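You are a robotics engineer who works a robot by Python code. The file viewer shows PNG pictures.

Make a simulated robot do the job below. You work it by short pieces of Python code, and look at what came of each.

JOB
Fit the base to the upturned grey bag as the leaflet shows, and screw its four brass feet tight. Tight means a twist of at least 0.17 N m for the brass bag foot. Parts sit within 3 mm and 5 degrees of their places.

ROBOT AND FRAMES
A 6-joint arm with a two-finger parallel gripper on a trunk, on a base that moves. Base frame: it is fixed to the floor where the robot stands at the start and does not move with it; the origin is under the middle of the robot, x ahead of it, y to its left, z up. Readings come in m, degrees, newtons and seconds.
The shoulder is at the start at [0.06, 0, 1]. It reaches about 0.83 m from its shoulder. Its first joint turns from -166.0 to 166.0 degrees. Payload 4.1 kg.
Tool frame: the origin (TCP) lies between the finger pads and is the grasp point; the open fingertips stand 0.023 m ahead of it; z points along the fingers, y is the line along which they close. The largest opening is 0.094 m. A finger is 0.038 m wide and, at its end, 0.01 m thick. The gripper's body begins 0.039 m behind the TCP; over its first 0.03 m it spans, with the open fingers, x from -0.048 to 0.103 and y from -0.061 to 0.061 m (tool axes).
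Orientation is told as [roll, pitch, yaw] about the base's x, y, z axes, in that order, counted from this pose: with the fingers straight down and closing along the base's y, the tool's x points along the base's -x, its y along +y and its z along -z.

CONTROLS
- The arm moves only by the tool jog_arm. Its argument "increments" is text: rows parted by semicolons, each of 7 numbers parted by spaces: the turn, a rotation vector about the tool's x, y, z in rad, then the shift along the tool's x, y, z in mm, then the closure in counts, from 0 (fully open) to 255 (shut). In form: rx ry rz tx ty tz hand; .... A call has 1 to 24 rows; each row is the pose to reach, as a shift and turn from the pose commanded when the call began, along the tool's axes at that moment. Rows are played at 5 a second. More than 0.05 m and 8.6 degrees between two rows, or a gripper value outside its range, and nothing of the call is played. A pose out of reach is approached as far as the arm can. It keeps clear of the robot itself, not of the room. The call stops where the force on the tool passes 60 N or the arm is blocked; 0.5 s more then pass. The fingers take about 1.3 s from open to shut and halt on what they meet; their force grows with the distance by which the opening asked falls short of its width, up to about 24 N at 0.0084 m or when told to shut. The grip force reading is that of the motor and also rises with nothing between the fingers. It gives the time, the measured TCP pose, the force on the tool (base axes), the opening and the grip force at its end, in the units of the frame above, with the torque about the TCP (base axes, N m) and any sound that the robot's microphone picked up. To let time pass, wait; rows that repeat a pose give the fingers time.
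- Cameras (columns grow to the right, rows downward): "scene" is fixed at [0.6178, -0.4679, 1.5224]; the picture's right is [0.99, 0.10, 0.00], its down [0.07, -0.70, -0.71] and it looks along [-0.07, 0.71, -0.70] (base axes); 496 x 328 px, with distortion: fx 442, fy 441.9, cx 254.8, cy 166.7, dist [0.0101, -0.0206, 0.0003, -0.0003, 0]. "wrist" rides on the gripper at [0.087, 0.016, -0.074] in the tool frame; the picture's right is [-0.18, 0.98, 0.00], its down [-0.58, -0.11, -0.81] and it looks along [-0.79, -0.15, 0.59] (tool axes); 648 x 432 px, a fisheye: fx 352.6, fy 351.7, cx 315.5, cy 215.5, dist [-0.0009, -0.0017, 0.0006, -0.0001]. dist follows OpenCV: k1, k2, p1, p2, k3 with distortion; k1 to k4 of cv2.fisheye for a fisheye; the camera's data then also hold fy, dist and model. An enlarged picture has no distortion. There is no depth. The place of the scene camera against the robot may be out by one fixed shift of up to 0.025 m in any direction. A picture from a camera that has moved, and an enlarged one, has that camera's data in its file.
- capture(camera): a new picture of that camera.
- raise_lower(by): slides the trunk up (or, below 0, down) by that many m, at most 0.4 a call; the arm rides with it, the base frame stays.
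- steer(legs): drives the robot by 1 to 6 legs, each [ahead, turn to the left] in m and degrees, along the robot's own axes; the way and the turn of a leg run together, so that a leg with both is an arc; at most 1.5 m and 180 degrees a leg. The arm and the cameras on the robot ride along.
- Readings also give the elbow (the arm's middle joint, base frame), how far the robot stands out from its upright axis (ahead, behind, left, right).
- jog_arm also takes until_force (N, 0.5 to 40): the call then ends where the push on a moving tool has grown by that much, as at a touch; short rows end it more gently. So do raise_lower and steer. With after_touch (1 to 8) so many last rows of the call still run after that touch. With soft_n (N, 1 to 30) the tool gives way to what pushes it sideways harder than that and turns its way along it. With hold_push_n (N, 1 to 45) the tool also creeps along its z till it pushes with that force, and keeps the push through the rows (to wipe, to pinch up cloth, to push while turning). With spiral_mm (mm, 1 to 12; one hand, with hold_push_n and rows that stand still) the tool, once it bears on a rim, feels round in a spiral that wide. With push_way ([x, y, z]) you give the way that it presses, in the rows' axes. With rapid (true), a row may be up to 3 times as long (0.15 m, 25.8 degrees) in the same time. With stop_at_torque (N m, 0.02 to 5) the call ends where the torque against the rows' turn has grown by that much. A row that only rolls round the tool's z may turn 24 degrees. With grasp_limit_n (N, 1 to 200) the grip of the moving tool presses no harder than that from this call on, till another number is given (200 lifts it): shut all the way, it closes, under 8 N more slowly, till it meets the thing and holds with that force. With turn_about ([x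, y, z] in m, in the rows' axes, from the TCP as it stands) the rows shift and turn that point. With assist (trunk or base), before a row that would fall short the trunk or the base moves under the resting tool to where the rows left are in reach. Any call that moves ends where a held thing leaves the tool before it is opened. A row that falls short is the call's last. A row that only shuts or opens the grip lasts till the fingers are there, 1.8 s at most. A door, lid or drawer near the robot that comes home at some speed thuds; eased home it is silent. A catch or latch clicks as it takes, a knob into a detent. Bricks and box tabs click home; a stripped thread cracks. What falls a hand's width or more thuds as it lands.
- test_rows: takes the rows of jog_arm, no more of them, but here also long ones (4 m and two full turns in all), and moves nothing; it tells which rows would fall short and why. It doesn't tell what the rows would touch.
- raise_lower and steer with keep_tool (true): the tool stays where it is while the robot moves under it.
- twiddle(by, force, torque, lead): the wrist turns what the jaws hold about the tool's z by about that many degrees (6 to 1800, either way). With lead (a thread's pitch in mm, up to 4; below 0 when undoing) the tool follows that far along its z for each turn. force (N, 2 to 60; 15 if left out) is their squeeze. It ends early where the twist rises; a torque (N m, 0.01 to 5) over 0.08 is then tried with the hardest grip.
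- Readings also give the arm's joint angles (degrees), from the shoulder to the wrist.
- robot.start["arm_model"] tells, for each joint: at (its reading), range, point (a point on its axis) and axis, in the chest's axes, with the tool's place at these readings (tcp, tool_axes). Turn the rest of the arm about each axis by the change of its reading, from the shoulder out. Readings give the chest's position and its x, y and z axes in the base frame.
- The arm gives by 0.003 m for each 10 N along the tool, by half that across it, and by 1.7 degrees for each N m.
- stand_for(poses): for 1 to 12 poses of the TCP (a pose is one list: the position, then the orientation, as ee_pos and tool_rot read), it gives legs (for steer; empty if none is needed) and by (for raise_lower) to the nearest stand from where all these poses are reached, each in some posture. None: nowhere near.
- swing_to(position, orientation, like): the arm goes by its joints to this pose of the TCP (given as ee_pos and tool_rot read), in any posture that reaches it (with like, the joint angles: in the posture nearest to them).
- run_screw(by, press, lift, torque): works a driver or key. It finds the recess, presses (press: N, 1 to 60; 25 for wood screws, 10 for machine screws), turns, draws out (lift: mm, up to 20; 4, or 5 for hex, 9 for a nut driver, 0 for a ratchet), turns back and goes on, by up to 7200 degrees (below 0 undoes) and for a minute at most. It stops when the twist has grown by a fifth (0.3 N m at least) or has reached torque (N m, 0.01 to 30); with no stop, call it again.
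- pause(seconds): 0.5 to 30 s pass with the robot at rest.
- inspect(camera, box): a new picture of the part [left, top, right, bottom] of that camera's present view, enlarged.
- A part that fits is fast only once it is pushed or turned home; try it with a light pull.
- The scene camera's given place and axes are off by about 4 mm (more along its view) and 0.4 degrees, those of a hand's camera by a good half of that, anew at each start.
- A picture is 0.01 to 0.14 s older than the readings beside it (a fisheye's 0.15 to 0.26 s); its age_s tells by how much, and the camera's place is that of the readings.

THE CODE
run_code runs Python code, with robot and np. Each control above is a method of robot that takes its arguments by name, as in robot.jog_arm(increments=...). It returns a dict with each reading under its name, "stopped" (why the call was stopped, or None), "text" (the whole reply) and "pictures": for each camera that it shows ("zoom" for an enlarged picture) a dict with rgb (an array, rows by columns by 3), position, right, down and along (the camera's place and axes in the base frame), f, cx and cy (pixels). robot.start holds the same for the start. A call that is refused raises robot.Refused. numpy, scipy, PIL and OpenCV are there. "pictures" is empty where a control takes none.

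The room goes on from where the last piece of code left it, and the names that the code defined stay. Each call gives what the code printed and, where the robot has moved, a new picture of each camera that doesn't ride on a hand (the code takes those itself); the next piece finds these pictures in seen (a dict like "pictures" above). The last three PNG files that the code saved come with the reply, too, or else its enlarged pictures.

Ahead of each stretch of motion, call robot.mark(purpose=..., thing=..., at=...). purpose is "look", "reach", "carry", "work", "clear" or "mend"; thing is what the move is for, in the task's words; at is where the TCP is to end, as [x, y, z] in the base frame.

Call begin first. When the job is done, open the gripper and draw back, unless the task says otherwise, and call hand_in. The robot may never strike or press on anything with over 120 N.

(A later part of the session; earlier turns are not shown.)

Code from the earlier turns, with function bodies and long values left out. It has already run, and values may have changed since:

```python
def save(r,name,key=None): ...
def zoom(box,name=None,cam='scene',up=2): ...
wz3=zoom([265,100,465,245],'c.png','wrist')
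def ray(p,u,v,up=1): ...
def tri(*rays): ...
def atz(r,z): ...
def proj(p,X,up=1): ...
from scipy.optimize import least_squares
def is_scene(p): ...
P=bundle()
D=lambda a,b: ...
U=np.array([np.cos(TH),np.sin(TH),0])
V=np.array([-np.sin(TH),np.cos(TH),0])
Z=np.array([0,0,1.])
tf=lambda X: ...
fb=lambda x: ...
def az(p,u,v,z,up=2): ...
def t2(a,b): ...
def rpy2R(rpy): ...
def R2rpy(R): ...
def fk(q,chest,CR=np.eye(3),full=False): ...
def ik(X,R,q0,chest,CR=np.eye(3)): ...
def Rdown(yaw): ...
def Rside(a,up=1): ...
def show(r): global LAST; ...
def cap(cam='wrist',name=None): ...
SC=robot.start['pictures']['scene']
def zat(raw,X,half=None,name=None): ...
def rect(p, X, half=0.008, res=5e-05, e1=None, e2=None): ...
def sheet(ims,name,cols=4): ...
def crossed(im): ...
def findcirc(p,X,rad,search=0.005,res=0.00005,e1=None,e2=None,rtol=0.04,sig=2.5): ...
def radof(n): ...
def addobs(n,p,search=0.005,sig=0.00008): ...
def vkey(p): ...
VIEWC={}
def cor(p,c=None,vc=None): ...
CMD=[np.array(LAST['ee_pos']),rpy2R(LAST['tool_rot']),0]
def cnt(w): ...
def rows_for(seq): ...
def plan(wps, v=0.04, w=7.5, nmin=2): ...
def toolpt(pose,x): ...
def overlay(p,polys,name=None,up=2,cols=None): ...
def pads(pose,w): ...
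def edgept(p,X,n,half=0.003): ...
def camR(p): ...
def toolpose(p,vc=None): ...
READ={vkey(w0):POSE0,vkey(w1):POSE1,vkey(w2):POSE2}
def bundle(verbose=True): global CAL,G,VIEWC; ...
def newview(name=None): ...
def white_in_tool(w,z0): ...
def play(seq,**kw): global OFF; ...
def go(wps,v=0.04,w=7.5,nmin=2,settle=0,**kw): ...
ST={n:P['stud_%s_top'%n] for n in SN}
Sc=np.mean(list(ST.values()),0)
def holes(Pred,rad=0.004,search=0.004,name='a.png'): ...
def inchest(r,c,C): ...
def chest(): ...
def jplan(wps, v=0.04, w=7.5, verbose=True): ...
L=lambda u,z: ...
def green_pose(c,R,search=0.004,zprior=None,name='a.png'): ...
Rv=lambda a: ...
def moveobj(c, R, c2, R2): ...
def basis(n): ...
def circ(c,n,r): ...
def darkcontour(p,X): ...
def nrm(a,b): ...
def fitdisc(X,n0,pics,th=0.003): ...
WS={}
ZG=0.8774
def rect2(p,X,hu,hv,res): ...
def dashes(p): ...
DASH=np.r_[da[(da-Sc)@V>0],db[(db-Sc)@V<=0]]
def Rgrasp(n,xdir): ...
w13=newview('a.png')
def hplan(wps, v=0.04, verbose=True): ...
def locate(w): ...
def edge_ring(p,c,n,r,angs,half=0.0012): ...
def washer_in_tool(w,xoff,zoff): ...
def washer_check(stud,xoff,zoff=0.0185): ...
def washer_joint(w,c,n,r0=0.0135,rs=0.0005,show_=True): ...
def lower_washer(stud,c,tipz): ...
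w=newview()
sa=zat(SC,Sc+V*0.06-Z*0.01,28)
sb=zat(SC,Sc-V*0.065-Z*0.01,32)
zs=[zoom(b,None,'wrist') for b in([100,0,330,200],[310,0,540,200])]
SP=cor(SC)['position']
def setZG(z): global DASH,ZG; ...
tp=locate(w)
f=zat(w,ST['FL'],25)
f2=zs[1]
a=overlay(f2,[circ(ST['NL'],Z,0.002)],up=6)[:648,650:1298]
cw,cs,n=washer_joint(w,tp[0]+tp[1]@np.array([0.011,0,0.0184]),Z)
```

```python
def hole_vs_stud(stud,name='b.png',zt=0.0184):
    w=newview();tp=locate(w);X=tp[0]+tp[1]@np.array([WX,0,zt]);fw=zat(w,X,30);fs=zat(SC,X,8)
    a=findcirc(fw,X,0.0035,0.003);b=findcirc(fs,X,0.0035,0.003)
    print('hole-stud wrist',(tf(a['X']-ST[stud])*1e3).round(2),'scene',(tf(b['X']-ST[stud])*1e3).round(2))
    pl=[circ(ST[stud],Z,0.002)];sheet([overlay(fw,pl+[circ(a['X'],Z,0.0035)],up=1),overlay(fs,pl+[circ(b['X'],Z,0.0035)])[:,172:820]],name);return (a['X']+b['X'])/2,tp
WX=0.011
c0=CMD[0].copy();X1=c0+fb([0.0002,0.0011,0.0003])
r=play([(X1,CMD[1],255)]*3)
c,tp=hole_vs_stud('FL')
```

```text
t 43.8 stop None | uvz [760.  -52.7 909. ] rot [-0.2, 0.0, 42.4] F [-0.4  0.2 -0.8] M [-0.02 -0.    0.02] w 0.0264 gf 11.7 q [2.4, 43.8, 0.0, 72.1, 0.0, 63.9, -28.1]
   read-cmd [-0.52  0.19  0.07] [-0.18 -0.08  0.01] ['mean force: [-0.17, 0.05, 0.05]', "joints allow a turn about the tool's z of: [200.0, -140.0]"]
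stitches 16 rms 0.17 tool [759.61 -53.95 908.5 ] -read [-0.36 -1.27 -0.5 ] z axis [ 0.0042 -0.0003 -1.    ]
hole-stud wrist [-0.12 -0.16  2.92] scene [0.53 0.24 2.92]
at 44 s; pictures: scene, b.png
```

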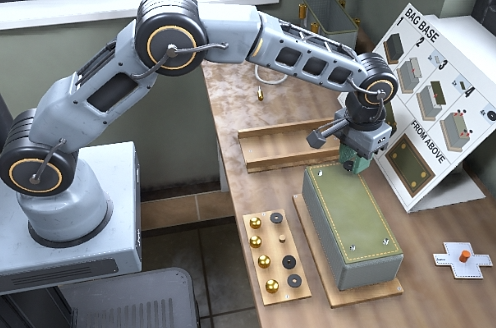

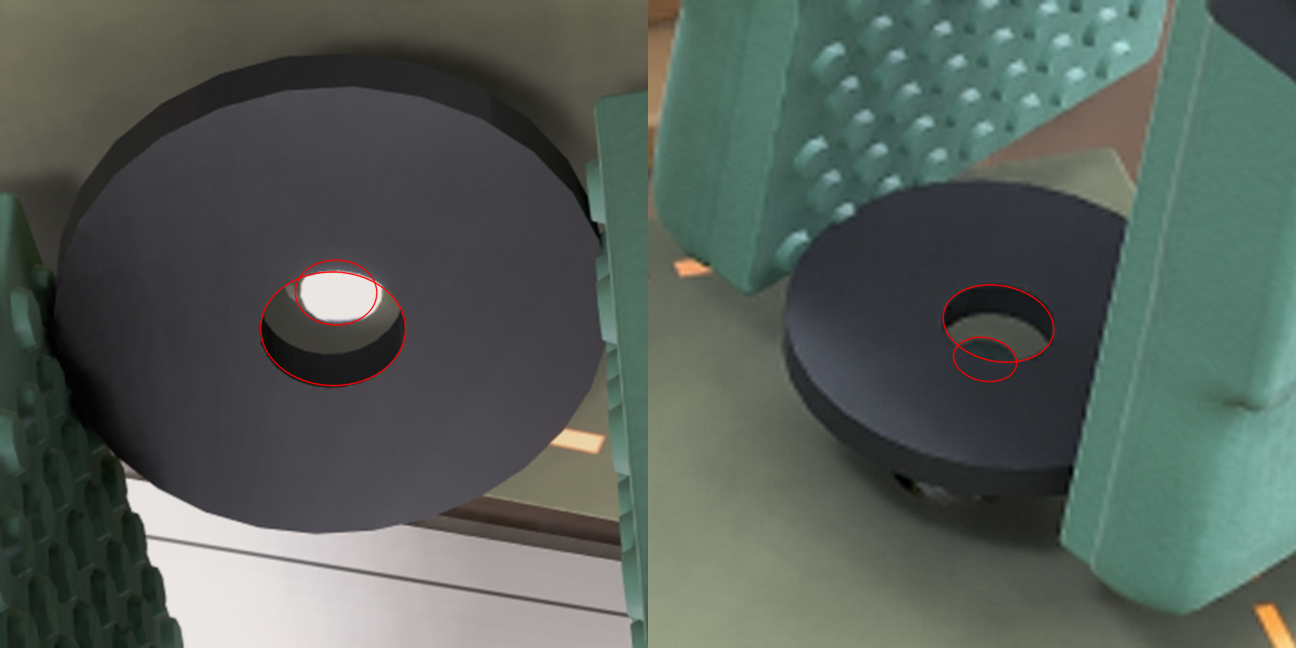

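```python
r=go([(CMD[0]-Z*0.0070,None,None)],v=0.0025,until_force=3)
c,tp=hole_vs_stud('FL')
```

```text
t 44.9 stop None | uvz [760.6 -53.4 900.2] rot [-0.2, -0.1, 42.4] F [ 0.2 -0.7  0.3] M [-0.03  0.03  0.01] w 0.0264 gf 11.6 q [2.4, 44.4, 0.0, 72.4, 0.0, 63.0, -28.1]
   read-cmd [ 0.1  -0.53 -1.73] [-0.14 -0.18  0.01] ["joints allow a turn about the tool's z of: [200.0, -140.0]"]
stitches 13 rms 1.53 tool [759.95 -53.49 903.7 ] -read [-0.64 -0.09  3.5 ] z axis [ 0.0054 -0.0014 -1.    ]
hole-stud wrist [ 0.28  0.28 -1.88] scene [-0.42 -2.02 -1.88]
at 45 s; pictures: scene, b.png
```

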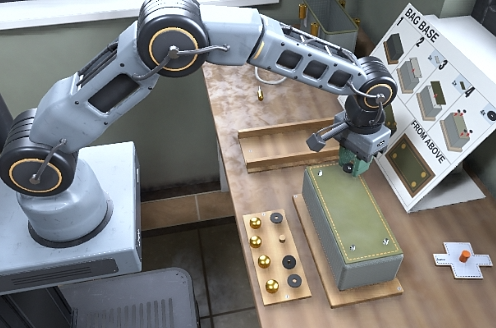

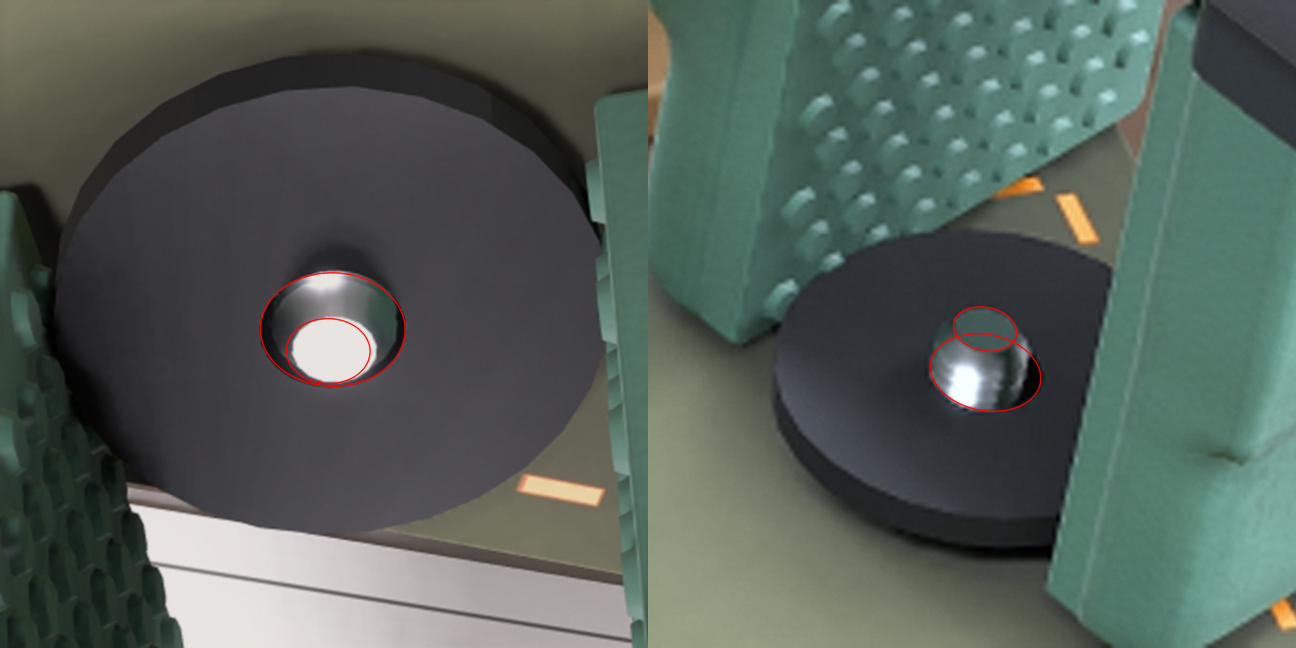

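```python
robot.mark(purpose='clear',thing='washer',at=list(CMD[0]+Z*0.025))
g38=cnt(0.038)
r=play([(CMD[0],CMD[1],g38)])
print(t2((wz3,155,630),(w13,214,459)),t2((wz3,993,307),(w13,917,374)))
zat(SC,ST['FL'],14,'a.png');
```

```text
t 45.6 stop None | uvz [760.5 -53.3 900. ] rot [-0.2, 0.0, 42.4] F [-0.5 -0.2 -0.3] M [0.04 0.02 0.  ] w 0.0385 gf 0.1 q [2.4, 44.4, 0.0, 72.4, 0.0, 62.9, -28.1]
   read-cmd [ 0.03 -0.4  -1.93] [-0.18 -0.08  0.01] ['mean force: [-0.05, -0.12, -0.24]', "joints allow a turn about the tool's z of: [200.0, -140.0]"]
(array([ 665.3601, -252.3669,  805.9491]), 0.14) (array([665.278 , -39.7686, 806.3612]), 0.49)
at 46 s; pictures: scene, a.png
```

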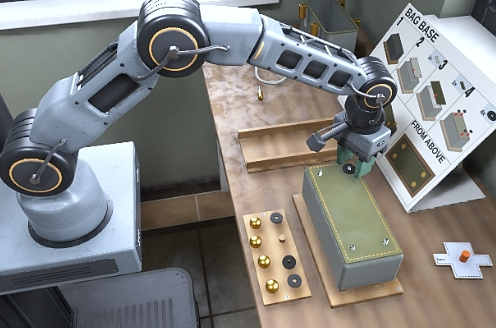

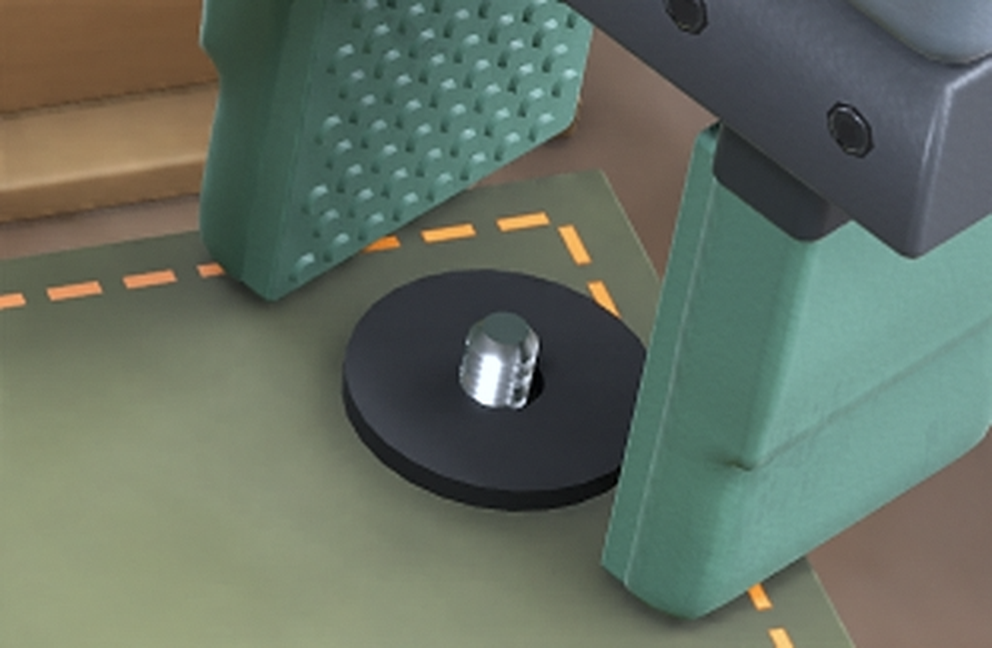

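```python
Rp=Rdown(35);WX=0.003
def wtool(top): return top-Rp@np.array([WX,0,0.0184])
def ease(X,R,g,d,steps=(0.003,0.0008,0,0)): return [(X+d*s,R,g) for s in steps]
def check_flat(top):
    w=newview('a.png');tp=toolpose(w);rd=READ[vkey(w)];f=zat(w,top,55);a=findcirc(f,top,0.0035,0.004)
    VIEWC[vkey(w)]=np.r_[0,0,(rd[0][2]-tp[0][2])*0.6,0,0,0];tp=toolpose(w);X=atz(ray(cor(f),*a['uv']),top[2])
    t=(X-tp[0])@tp[1];print('washer top in tool',(t*1e3).round(2),'by reading',((top-rd[0])@rd[1]*1e3).round(2))
    sheet([overlay(f,[circ(X,Z,0.0135),circ(X,Z,0.0035)],up=1),overlay(zat(SC,top,16),pads(rd,LAST['gripper_width']*1e3+1.5))[:,172:820]],'b.png');return t
Xg=wtool(P['wash1']);c0=CMD[0].copy()
robot.mark(purpose='reach',thing='washer',at=list(Xg))
seq=plan([(c0+Z*0.016,None,g38),(c0+Z*0.04-U*0.05,None,g38),(fb([.64,-.066,.925]),Rp,g38),(Xg+Z*0.065,Rp,g38),(Xg+Z*0.018,Rp,g38)],v=0.035)+ease(Xg+Z*0.009,Rp,g38,Z)
for X,R,g in seq: print((tf(X)*1e3).round(),end=' ')
r=play(seq);t=check_flat(P['wash1'])
```

```text
[760. -53. 918.] [739. -53. 936.] [702. -53. 942.] [667. -60. 935.] [638. -66. 924.] [614. -70. 898.] [602. -72. 864.] [602. -72. 834.] [602. -72. 818.] [602. -72. 812.] [602. -72. 810.] [602. -72. 809.] [602. -72. 809.] t 48.3 stop None | uvz [601.3 -72.3 808.1] rot [0.1, 0.0, 52.2] F [-0.4 -0.9 -0.3] M [-0.02 -0.    0.03] w 0.0385 gf 0.1 q [6.4, 31.1, 0.0, 115.9, 0.2, 33.0, -42.1]
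   read-cmd [-1.2  -0.75 -0.8 ] [ 0.08  0.06 -0.19] ["joints allow a turn about the tool's z of: [210.0, -130.0]"]
washer top in tool [ 2.01  0.59 27.54] by reading [ 1.59 -0.13 26.6 ]
at 48 s; pictures: scene, a.png, b.png
```

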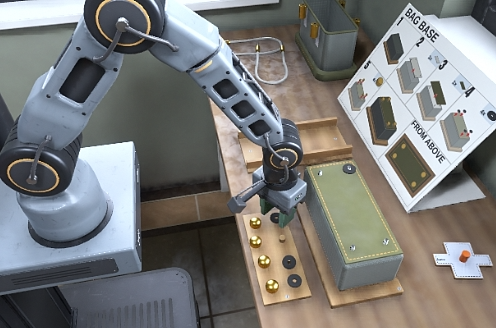

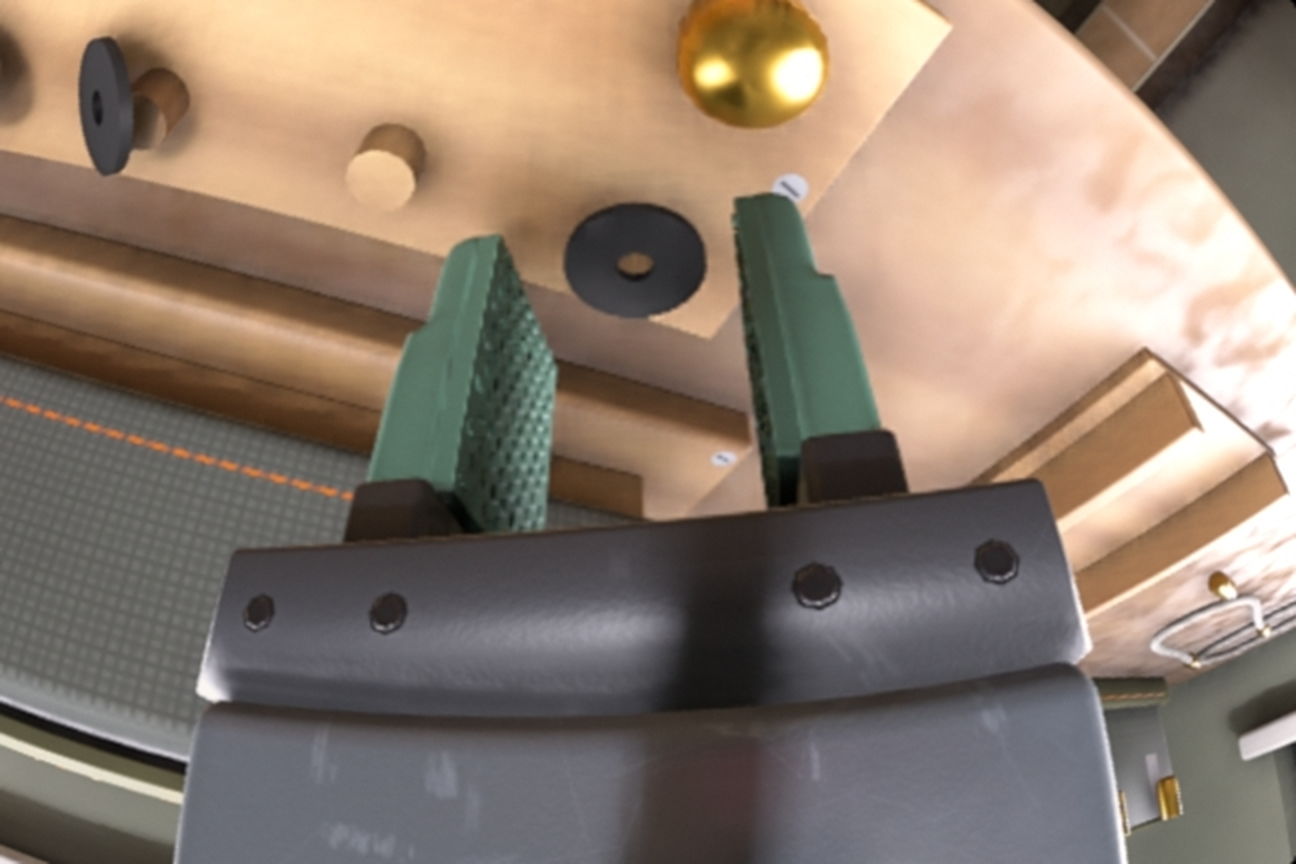

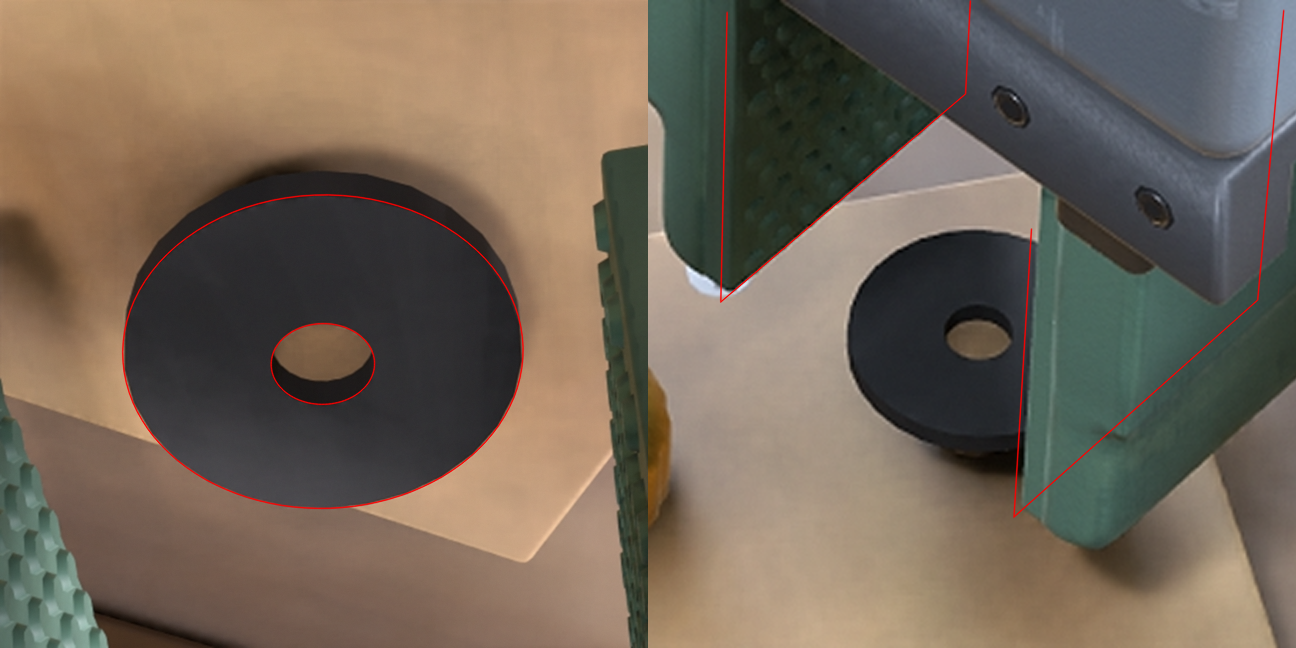

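```python
wA=newview();wAw3=zat(wA,WS[3][0],40)
r=go([(CMD[0]+CMD[1]@(t-np.array([WX,0,0.0184])),None,None)],v=0.005,until_force=3)
if not r['stopped']: r=play([(CMD[0],CMD[1],255)],grasp_limit_n=12)
def locate_marks(w,marks):
    k=vkey(w);M=[];vis=[]
    for X,rad in marks:
        f=zat(w,X,25);a=findcirc(f,X,rad,0.003);M.append((f,X,a['uv']));vis.append(a['vis'])
    def res(e):
        r=[(proj(cor(p,None,{k:e}),X)-uv)*((X-p['position'])@p['along'])/p['f']/0.00015 for p,X,uv in M]
        return np.r_[np.ravel(r),e[:3]/0.0015,e[3:]/0.002,(toolpose(w,{k:e})[0]-READ[k][0])/0.001]
    s=least_squares(res,np.zeros(6),x_scale=0.001,loss='soft_l1');VIEWC[k]=s.x;tp=toolpose(w);sheet(vis,'c.png')
    print('marks res',s.fun[:2*len(M)].round(1),'tool',(tf(tp[0])*1e3).round(2),'-read',(tf(tp[0]-READ[k][0])*1e3).round(2));return tp
X=fb([.602,-.1225,.7788]);a=findcirc(zat(SC,X,12),X,0.0065,0.004,rtol=0.1);POST2=a['X'];RP=a['r'];print(tf(POST2),RP)
w=newview('a.png');tp=locate_marks(w,[(P['trayscrewL'],0.0036),(P['bagscrew'],0.0036),(POST2,RP)])
f=zat(w,P['wash1'],55);a=findcirc(f,P['wash1'],0.0035,0.003);WT=(a['X']-tp[0])@tp[1];print(WT*1e3,tf(a['X']-P['wash1'])*1e3)
overlay(f,[circ(a['X'],Z,0.0135),circ(a['X']-Z*0.0025,Z,0.0135),circ(a['X'],Z,0.0035)],'b.png');
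```

```text
t 49.2 stop None | uvz [603.  -70.9 799.1] rot [0.1, 0.0, 52.2] F [-0.4 -0.3  1.3] M [ 0.01 -0.    0.  ] w 0.0385 gf 0.1 q [6.2, 32.6, 0.0, 115.7, 0.2, 31.9, -41.9]
   read-cmd [ 0.02 -0.44 -0.66] [ 0.08  0.06 -0.19] ["joints allow a turn about the tool's z of: [210.0, -130.0]"]
t 50.4 stop None | uvz [602.9 -70.8 799. ] rot [0.1, 0.0, 52.2] F [-0.   0.9  0.4] M [ 0.01 -0.01  0.  ] w 0.0262 gf 10.8 q [6.2, 32.6, 0.0, 115.7, 0.2, 31.8, -41.9]
   read-cmd [-0.05 -0.32 -0.76] [ 0.08  0.06 -0.19] ['mean force: [-0.1, -0.09, 0.02]', "joints allow a turn about the tool's z of: [210.0, -130.0]"]
[ 0.6001 -0.123   0.7788] 0.006500000000000001
marks res [  3.1  -0.2 -17.7  -0.1  -0.1   0.3] tool [603.47 -71.75 799.31] -read [ 0.57 -0.98  0.31]
[ 3.9154  0.144  17.808 ] [ 0.15 -0.6   0.  ]
at 50 s; pictures: scene, a.png, c.png, b.png
```

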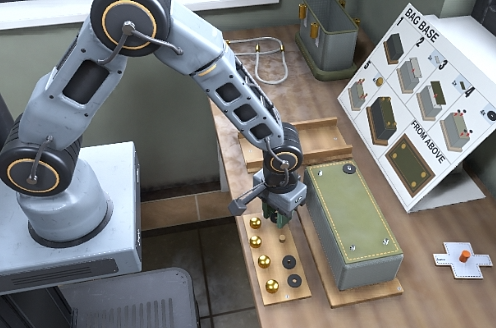

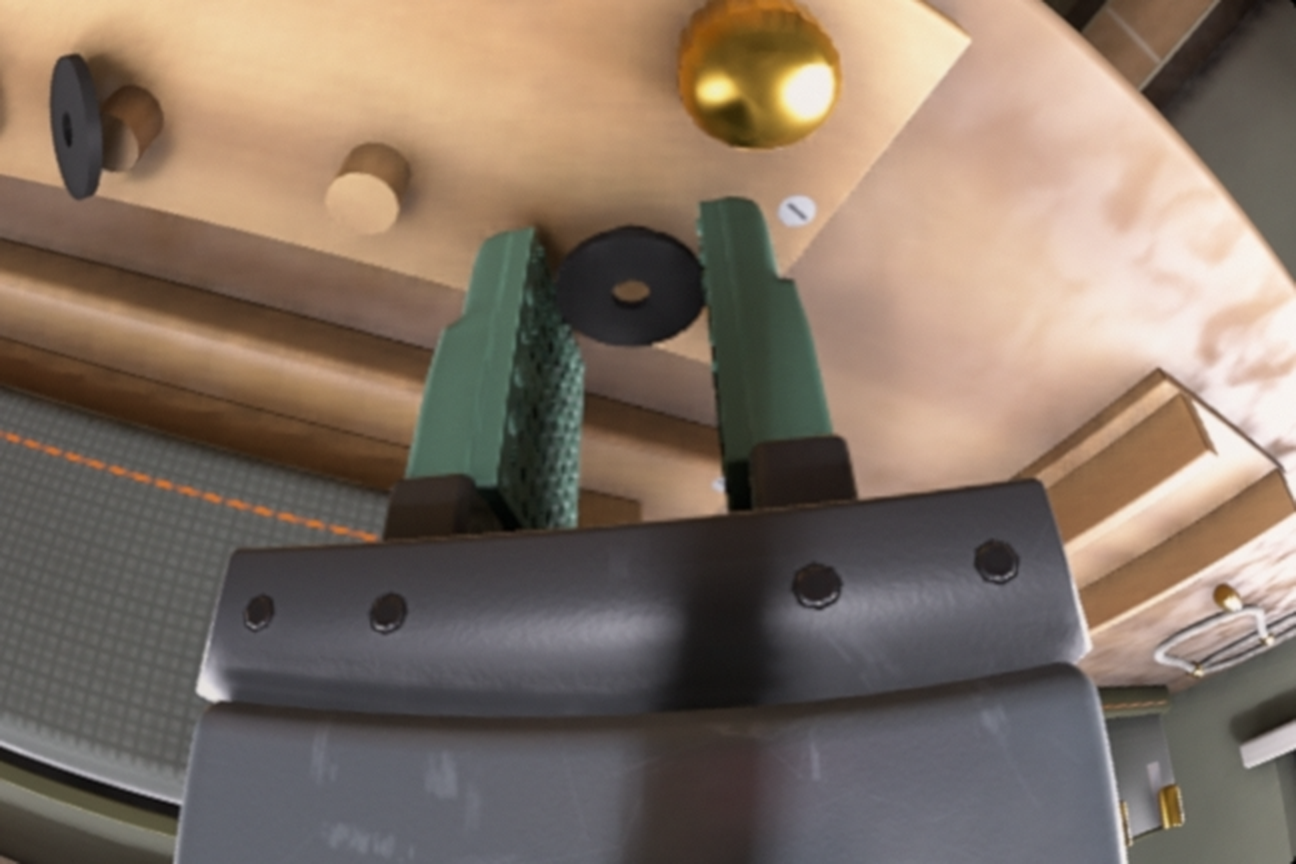

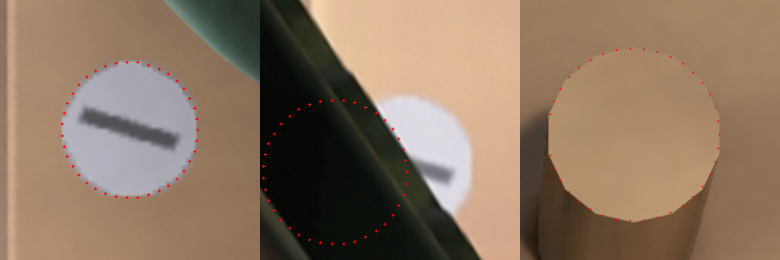

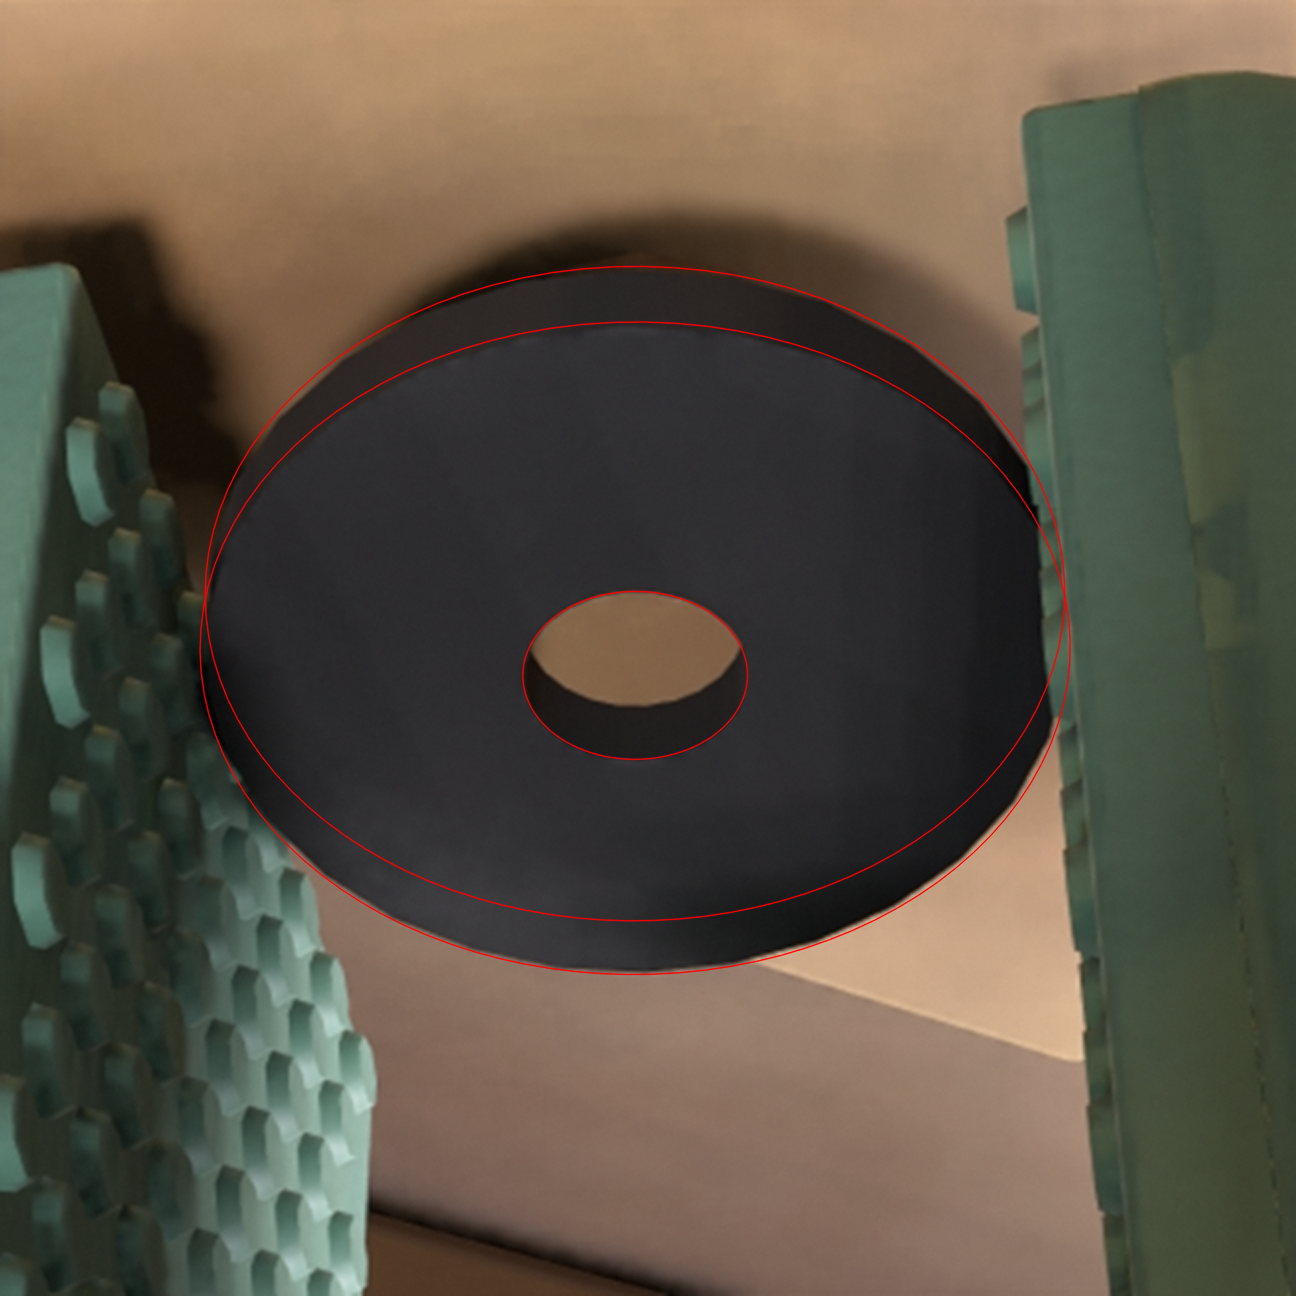

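```python
tp=locate_marks(w,[(P['trayscrewL'],0.0036),(POST2,RP)])
a=findcirc(f,P['wash1'],0.0035,0.003);WT=(a['X']-tp[0])@tp[1];print(WT*1e3,tf(a['X']-P['wash1'])*1e3)
def carry_seq(Xh,R,g=255):
    c0=CMD[0].copy();a=tf(c0);b=tf(Xh);top=b[2]+0.024
    wps=[(c0+Z*0.02,None,g),(fb([a[0]+0.002+max(0,0.6-a[0])*0.6,a[1]*0.85+b[1]*0.15,0.875]),None,g),(fb([0.632,(a[1]+b[1])/2,top-0.004]),R,g)]
    if b[0]>0.72: wps.append((fb([0.68,a[1]*0.25+b[1]*0.75,top+0.006]),R,g))
    wps+=[(fb([b[0]-0.014,b[1],top]),R,g),(Xh+Z*0.008,R,g)]
    return plan(wps,v=0.033)+ease(Xh,R,g,Z)
Xh=ST['NL']+Z*0.005-Rp@WT
seq=carry_seq(Xh,Rp)
for X,R,g in seq: print((tf(X)*1e3).round(),end=' ')
robot.mark(purpose='carry',thing='washer',at=list(Xh-Z*0.009))
r=play(seq);WX=WT[0]
c,tp=hole_vs_stud('NL',zt=WT[2])
```

```text
marks res [ 0.2  0.2 -0.4 -0.2] tool [602.99 -71.63 799.81] -read [ 0.09 -0.85  0.81]
[ 3.4697  0.0471 18.3017] [ 0.1 -0.3  0. ]
[603. -70. 814.] [603. -70. 842.] [605. -69. 872.] [613. -67. 905.] [630. -64. 930.] [658. -59. 934.] [684. -56. 932.] [693. -56. 918.] [693. -56. 913.] [693. -56. 911.] [693. -56. 910.] [693. -56. 910.] t 52.9 stop None | uvz [692.8 -57.5 909.2] rot [0.1, 0.0, 52.2] F [ 0.1 -0.3 -0.2] M [-0.01 -0.01 -0.01] w 0.0262 gf 11.0 q [3.3, 31.8, 0.0, 92.4, 0.1, 55.8, -38.9]
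   read-cmd [ 0.09 -1.14 -1.23] [ 0.08  0.06 -0.19] ["joints allow a turn about the tool's z of: [210.0, -130.0]"]
stitches 36 rms 0.87 tool [691.86 -57.44 911.31] -read [-0.9   0.08  2.11] z axis [ 0.0013  0.0023 -1.    ]
hole-stud wrist [-0.82 -0.95  5.86] scene [-0.87 -2.1   5.86]
at 53 s; pictures: scene, c.png, b.png
```

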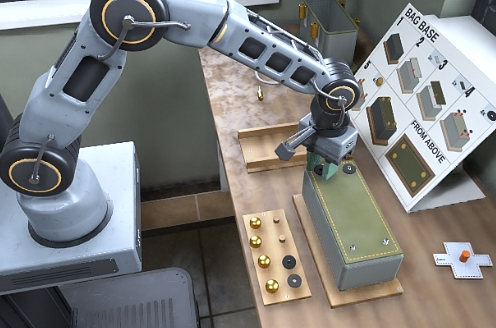

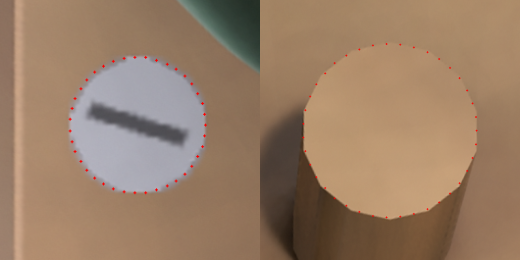

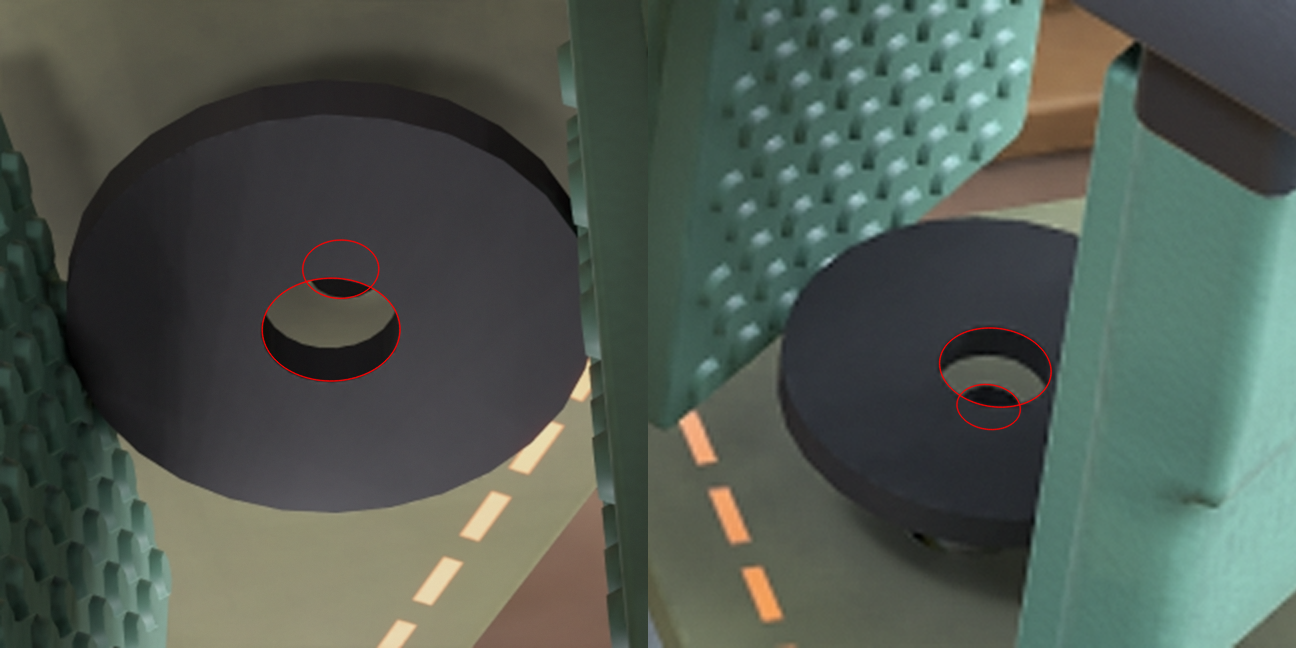

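```python
def nudge(d):
    X1=CMD[0]+fb(np.array(d)*1e-3);return play([(X1,CMD[1],CMD[2])]*3)
nudge([0.65,1.05,-1.3]);c,tp=hole_vs_stud('NL',zt=WT[2])
```

```text
t 53.6 stop None | uvz [692.4 -56.3 908.7] rot [0.1, 0.0, 52.2] F [-1.1  0.6 -0.1] M [-0.01 -0.02 -0.02] w 0.0262 gf 10.7 q [3.2, 32.1, 0.0, 92.1, 0.1, 55.8, -38.8]
   read-cmd [-0.9  -0.93 -0.43] [ 0.08  0.06 -0.19] ['mean force: [0.13, 0.36, -0.23]', "joints allow a turn about the tool's z of: [210.0, -130.0]"]
stitches 34 rms 0.48 tool [693.27 -56.25 909.06] -read [0.85 0.02 0.36] z axis [ 0.0011  0.0024 -1.    ]
hole-stud wrist [0.59 0.25 3.62] scene [ 0.69 -0.05  3.62]
at 54 s; pictures: scene, b.png
```

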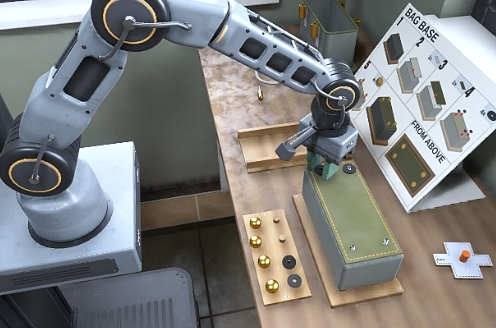

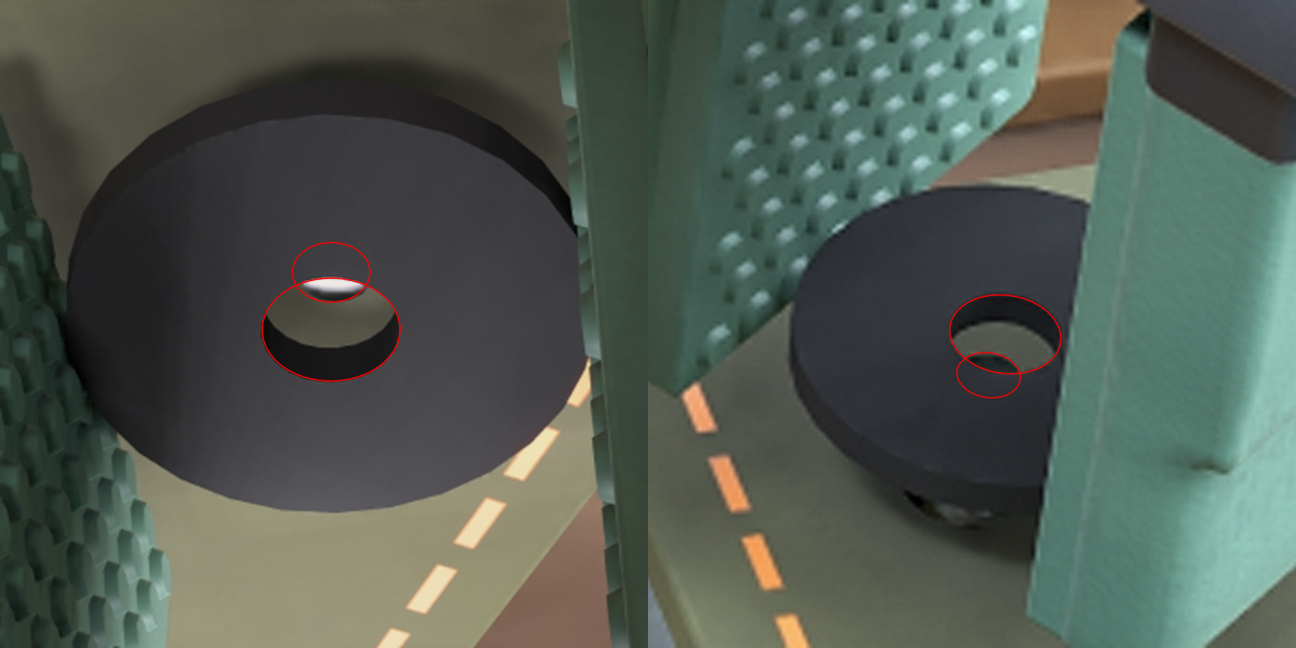

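```python
def put_washer(stud,c,tp,gain=0.7):
    d=(ST[stud]-c)*gain;d[2]=0;c0=CMD[0].copy();dz=tp[0][2]-0.023-0.8786
    r=go([(c0+d-Z*0.0007,None,None),(c0+d-Z*dz,None,None)],v=0.0025,until_force=4)
    if not r['stopped']:
        robot.mark(purpose='clear',thing='washer',at=list(CMD[0]+Z*0.025));r=play([(CMD[0],CMD[1],g38)])
    zat(SC,ST[stud],14,'a.png');return r
r=put_washer('NL',c,tp)
```

```text
t 55.0 stop None | uvz [692.  -55.5 898.7] rot [0.1, 0.0, 52.2] F [0.4 0.6 0.1] M [ 0.    0.01 -0.03] w 0.0262 gf 11.2 q [3.2, 32.7, 0.0, 92.8, 0.2, 54.6, -38.8]
   read-cmd [-0.85 -0.12 -2.97] [ 0.08  0.06 -0.19] ["joints allow a turn about the tool's z of: [210.0, -130.0]"]
t 56.0 stop None | uvz [692.  -55.4 898.7] rot [0.1, 0.0, 52.2] F [ 0.  -0.2  0.5] M [ 0.    0.   -0.01] w 0.0383 gf 0.1 q [3.2, 32.7, 0.0, 92.8, 0.1, 54.6, -38.7]
   read-cmd [-0.92  0.01 -2.97] [ 0.08  0.06 -0.19] ['mean force: [0.22, 0.09, 0.38]', "joints allow a turn about the tool's z of: [210.0, -130.0]"]
at 56 s; pictures: scene, a.png
```

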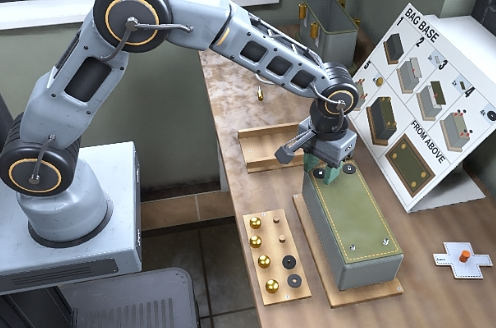

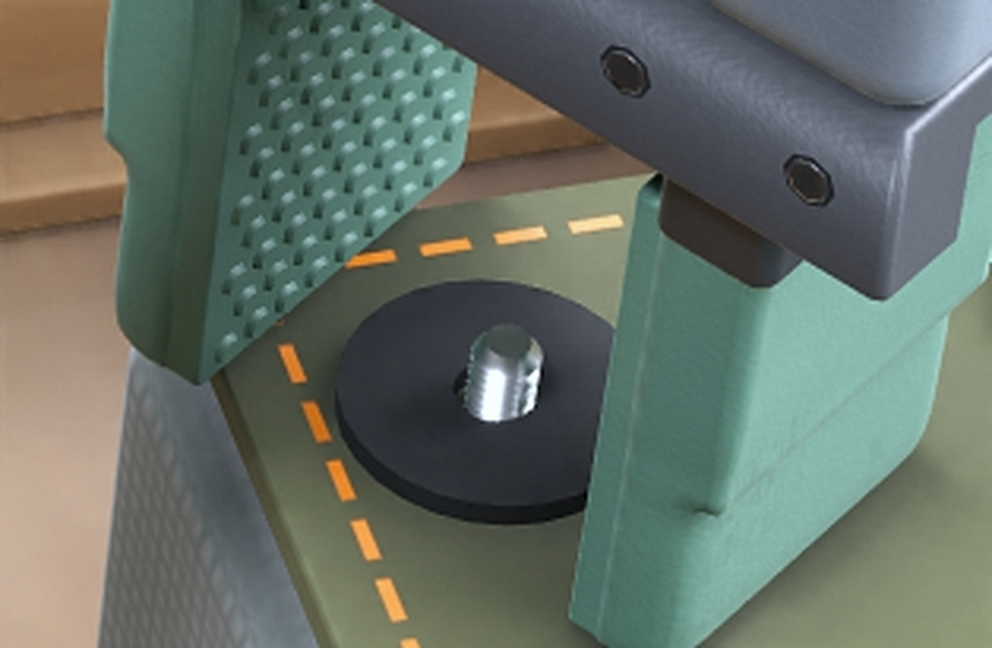

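```python
def reach_seq(Xg,R,g,h=0.009):
    c0=CMD[0].copy();a=tf(c0);b=tf(Xg);top=a[2]+0.036
    wps=[(c0+Z*0.02,None,g)]
    if a[0]>0.72: wps.append((fb([a[0]-0.04,a[1]*0.85+b[1]*0.15,top+0.006]),None,g))
    else: wps.append((fb([a[0]-0.018,a[1]*0.88+b[1]*0.12,top]),None,g))
    wps+=[(fb([0.625,a[1]*0.4+b[1]*0.6,top-0.014]),R,g),(Xg+Z*0.065,R,g),(Xg+Z*(h+0.009),R,g)]
    return plan(wps,v=0.035)+ease(Xg+Z*h,R,g,Z)
Rp=Rdown(0);WX=0.003;Xg=wtool(P['wash4'])
seq=reach_seq(Xg,Rp,g38)
for X,R,g in seq: print((tf(X)*1e3).round(),end=' ')
robot.mark(purpose='reach',thing='washer',at=list(Xg))
r=play(seq);t=check_flat(P['wash4'])
```

```text
[693. -55. 918.] [679. -71. 937.] [664. -90. 937.] [ 653. -106.  936.] [ 644. -120.  933.] [ 635. -136.  929.] [ 626. -153.  924.] [ 616. -179.  913.] [ 605. -210.  890.] [ 600. -223.  863.] [ 600. -223.  834.] [ 600. -223.  818.] [ 600. -223.  812.] [ 600. -223.  810.] [ 600. -223.  809.] [ 600. -223.  809.] t 59.3 stop None | uvz [ 601.4 -223.4  808.4] rot [0.1, 0.0, 17.7] F [-0.3 -0.   0.5] M [0.03 0.01 0.02] w 0.0383 gf 0.0 q [25.9, 36.4, 0.0, 105.9, 0.1, 37.7, -26.9]
   read-cmd [ 0.94 -0.1  -0.49] [0.1  0.   0.31] ["joints allow a turn about the tool's z of: [200.0, -140.0]"]
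washer top in tool [ 3.65  0.6  26.96] by reading [ 3.94  0.08 26.91]
at 59 s; pictures: scene, a.png, b.png
```

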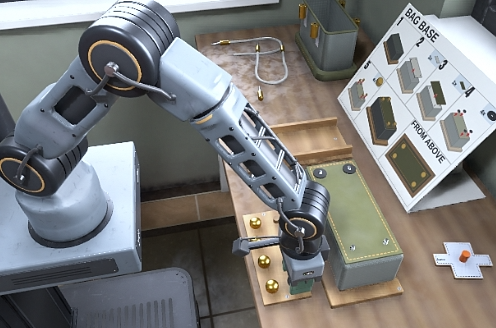

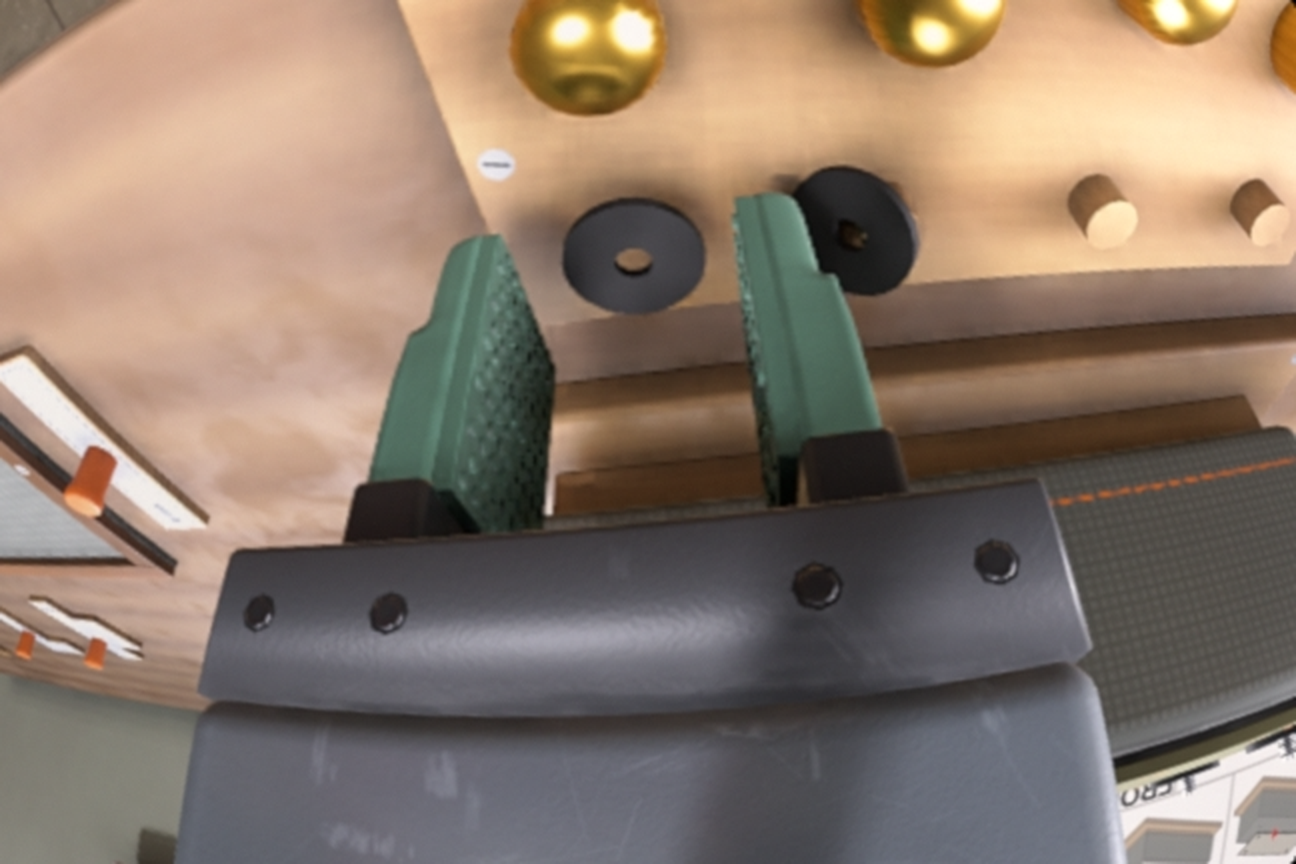

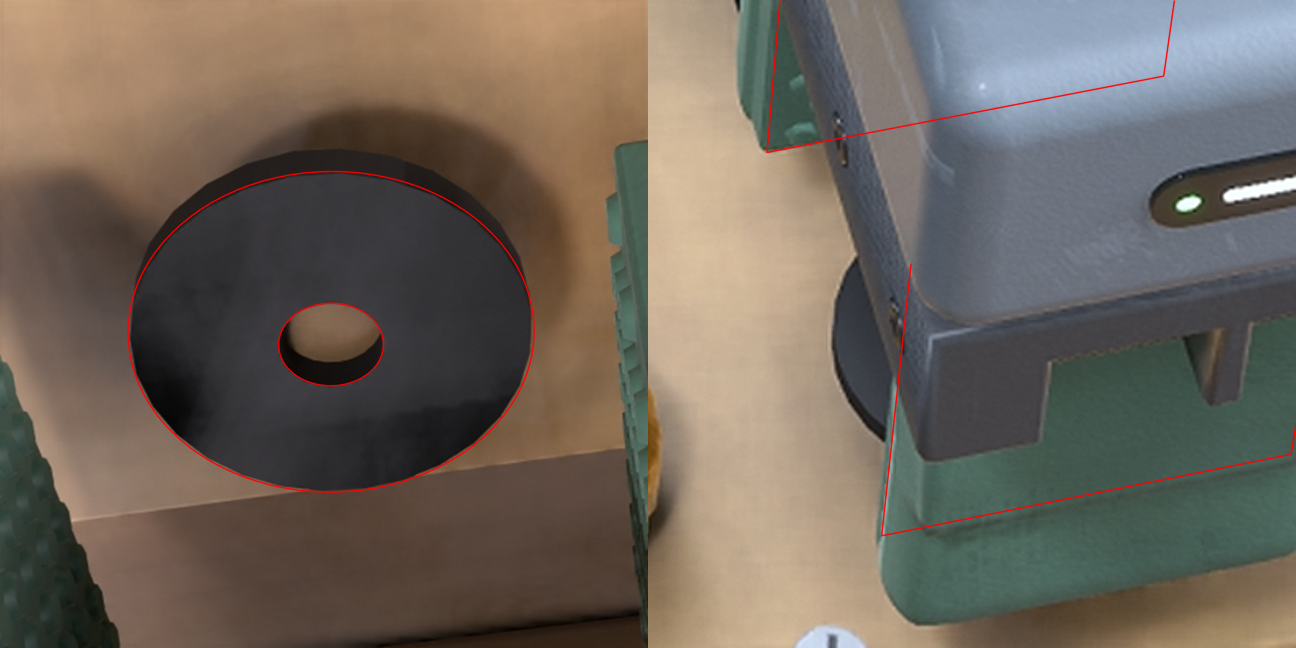

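```python
r=go([(CMD[0]+CMD[1]@(t-np.array([0.0035,0,0.0182])),None,None)],v=0.005,until_force=3)
if not r['stopped']: r=play([(CMD[0],CMD[1],255)],grasp_limit_n=12)
w=newview('a.png');tp=locate_marks(w,[(P['trayscrewR'],0.0036),(POST2,RP)])
f=zat(w,P['wash4'],55);a=findcirc(f,P['wash4'],0.0035,0.003);WT=(a['X']-tp[0])@tp[1];print(WT*1e3,tf(a['X']-P['wash4'])*1e3)
overlay(f,[circ(a['X'],Z,0.0135),circ(a['X']-Z*0.0025,Z,0.0135),circ(a['X'],Z,0.0035)],'b.png',1);
```

```text
t 60.3 stop None | uvz [ 600.8 -224.4  797.9] rot [0.1, 0.1, 17.7] F [-0.4 -0.3 -0.2] M [-0.01  0.01  0.  ] w 0.0383 gf 0.1 q [25.9, 37.7, 0.0, 105.8, 0.1, 36.6, -26.9]
   read-cmd [ 0.48 -1.66 -2.23] [0.1  0.1  0.31] ["joints allow a turn about the tool's z of: [200.0, -140.0]"]
t 61.7 stop None | uvz [ 599.6 -224.5  798.7] rot [0.1, 0.1, 17.7] F [-0.2  0.1 -0.1] M [-0.01 -0.02 -0.01] w 0.0263 gf 11.7 q [25.9, 37.6, 0.0, 105.8, 0.1, 36.7, -26.9]
   read-cmd [-0.72 -1.81 -1.43] [0.1  0.1  0.31] ['mean force: [-0.07, 0.12, 0.02]', "joints allow a turn about the tool's z of: [200.0, -140.0]"]
marks res [-0.1  0.1  0.1  0.1] tool [ 600.43 -223.85  800.06] -read [0.82 0.67 1.36]
[ 2.9174  0.0235 18.5753] [-0.  -0.5  0. ]
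at 62 s; pictures: scene, a.png, c.png, b.png
```

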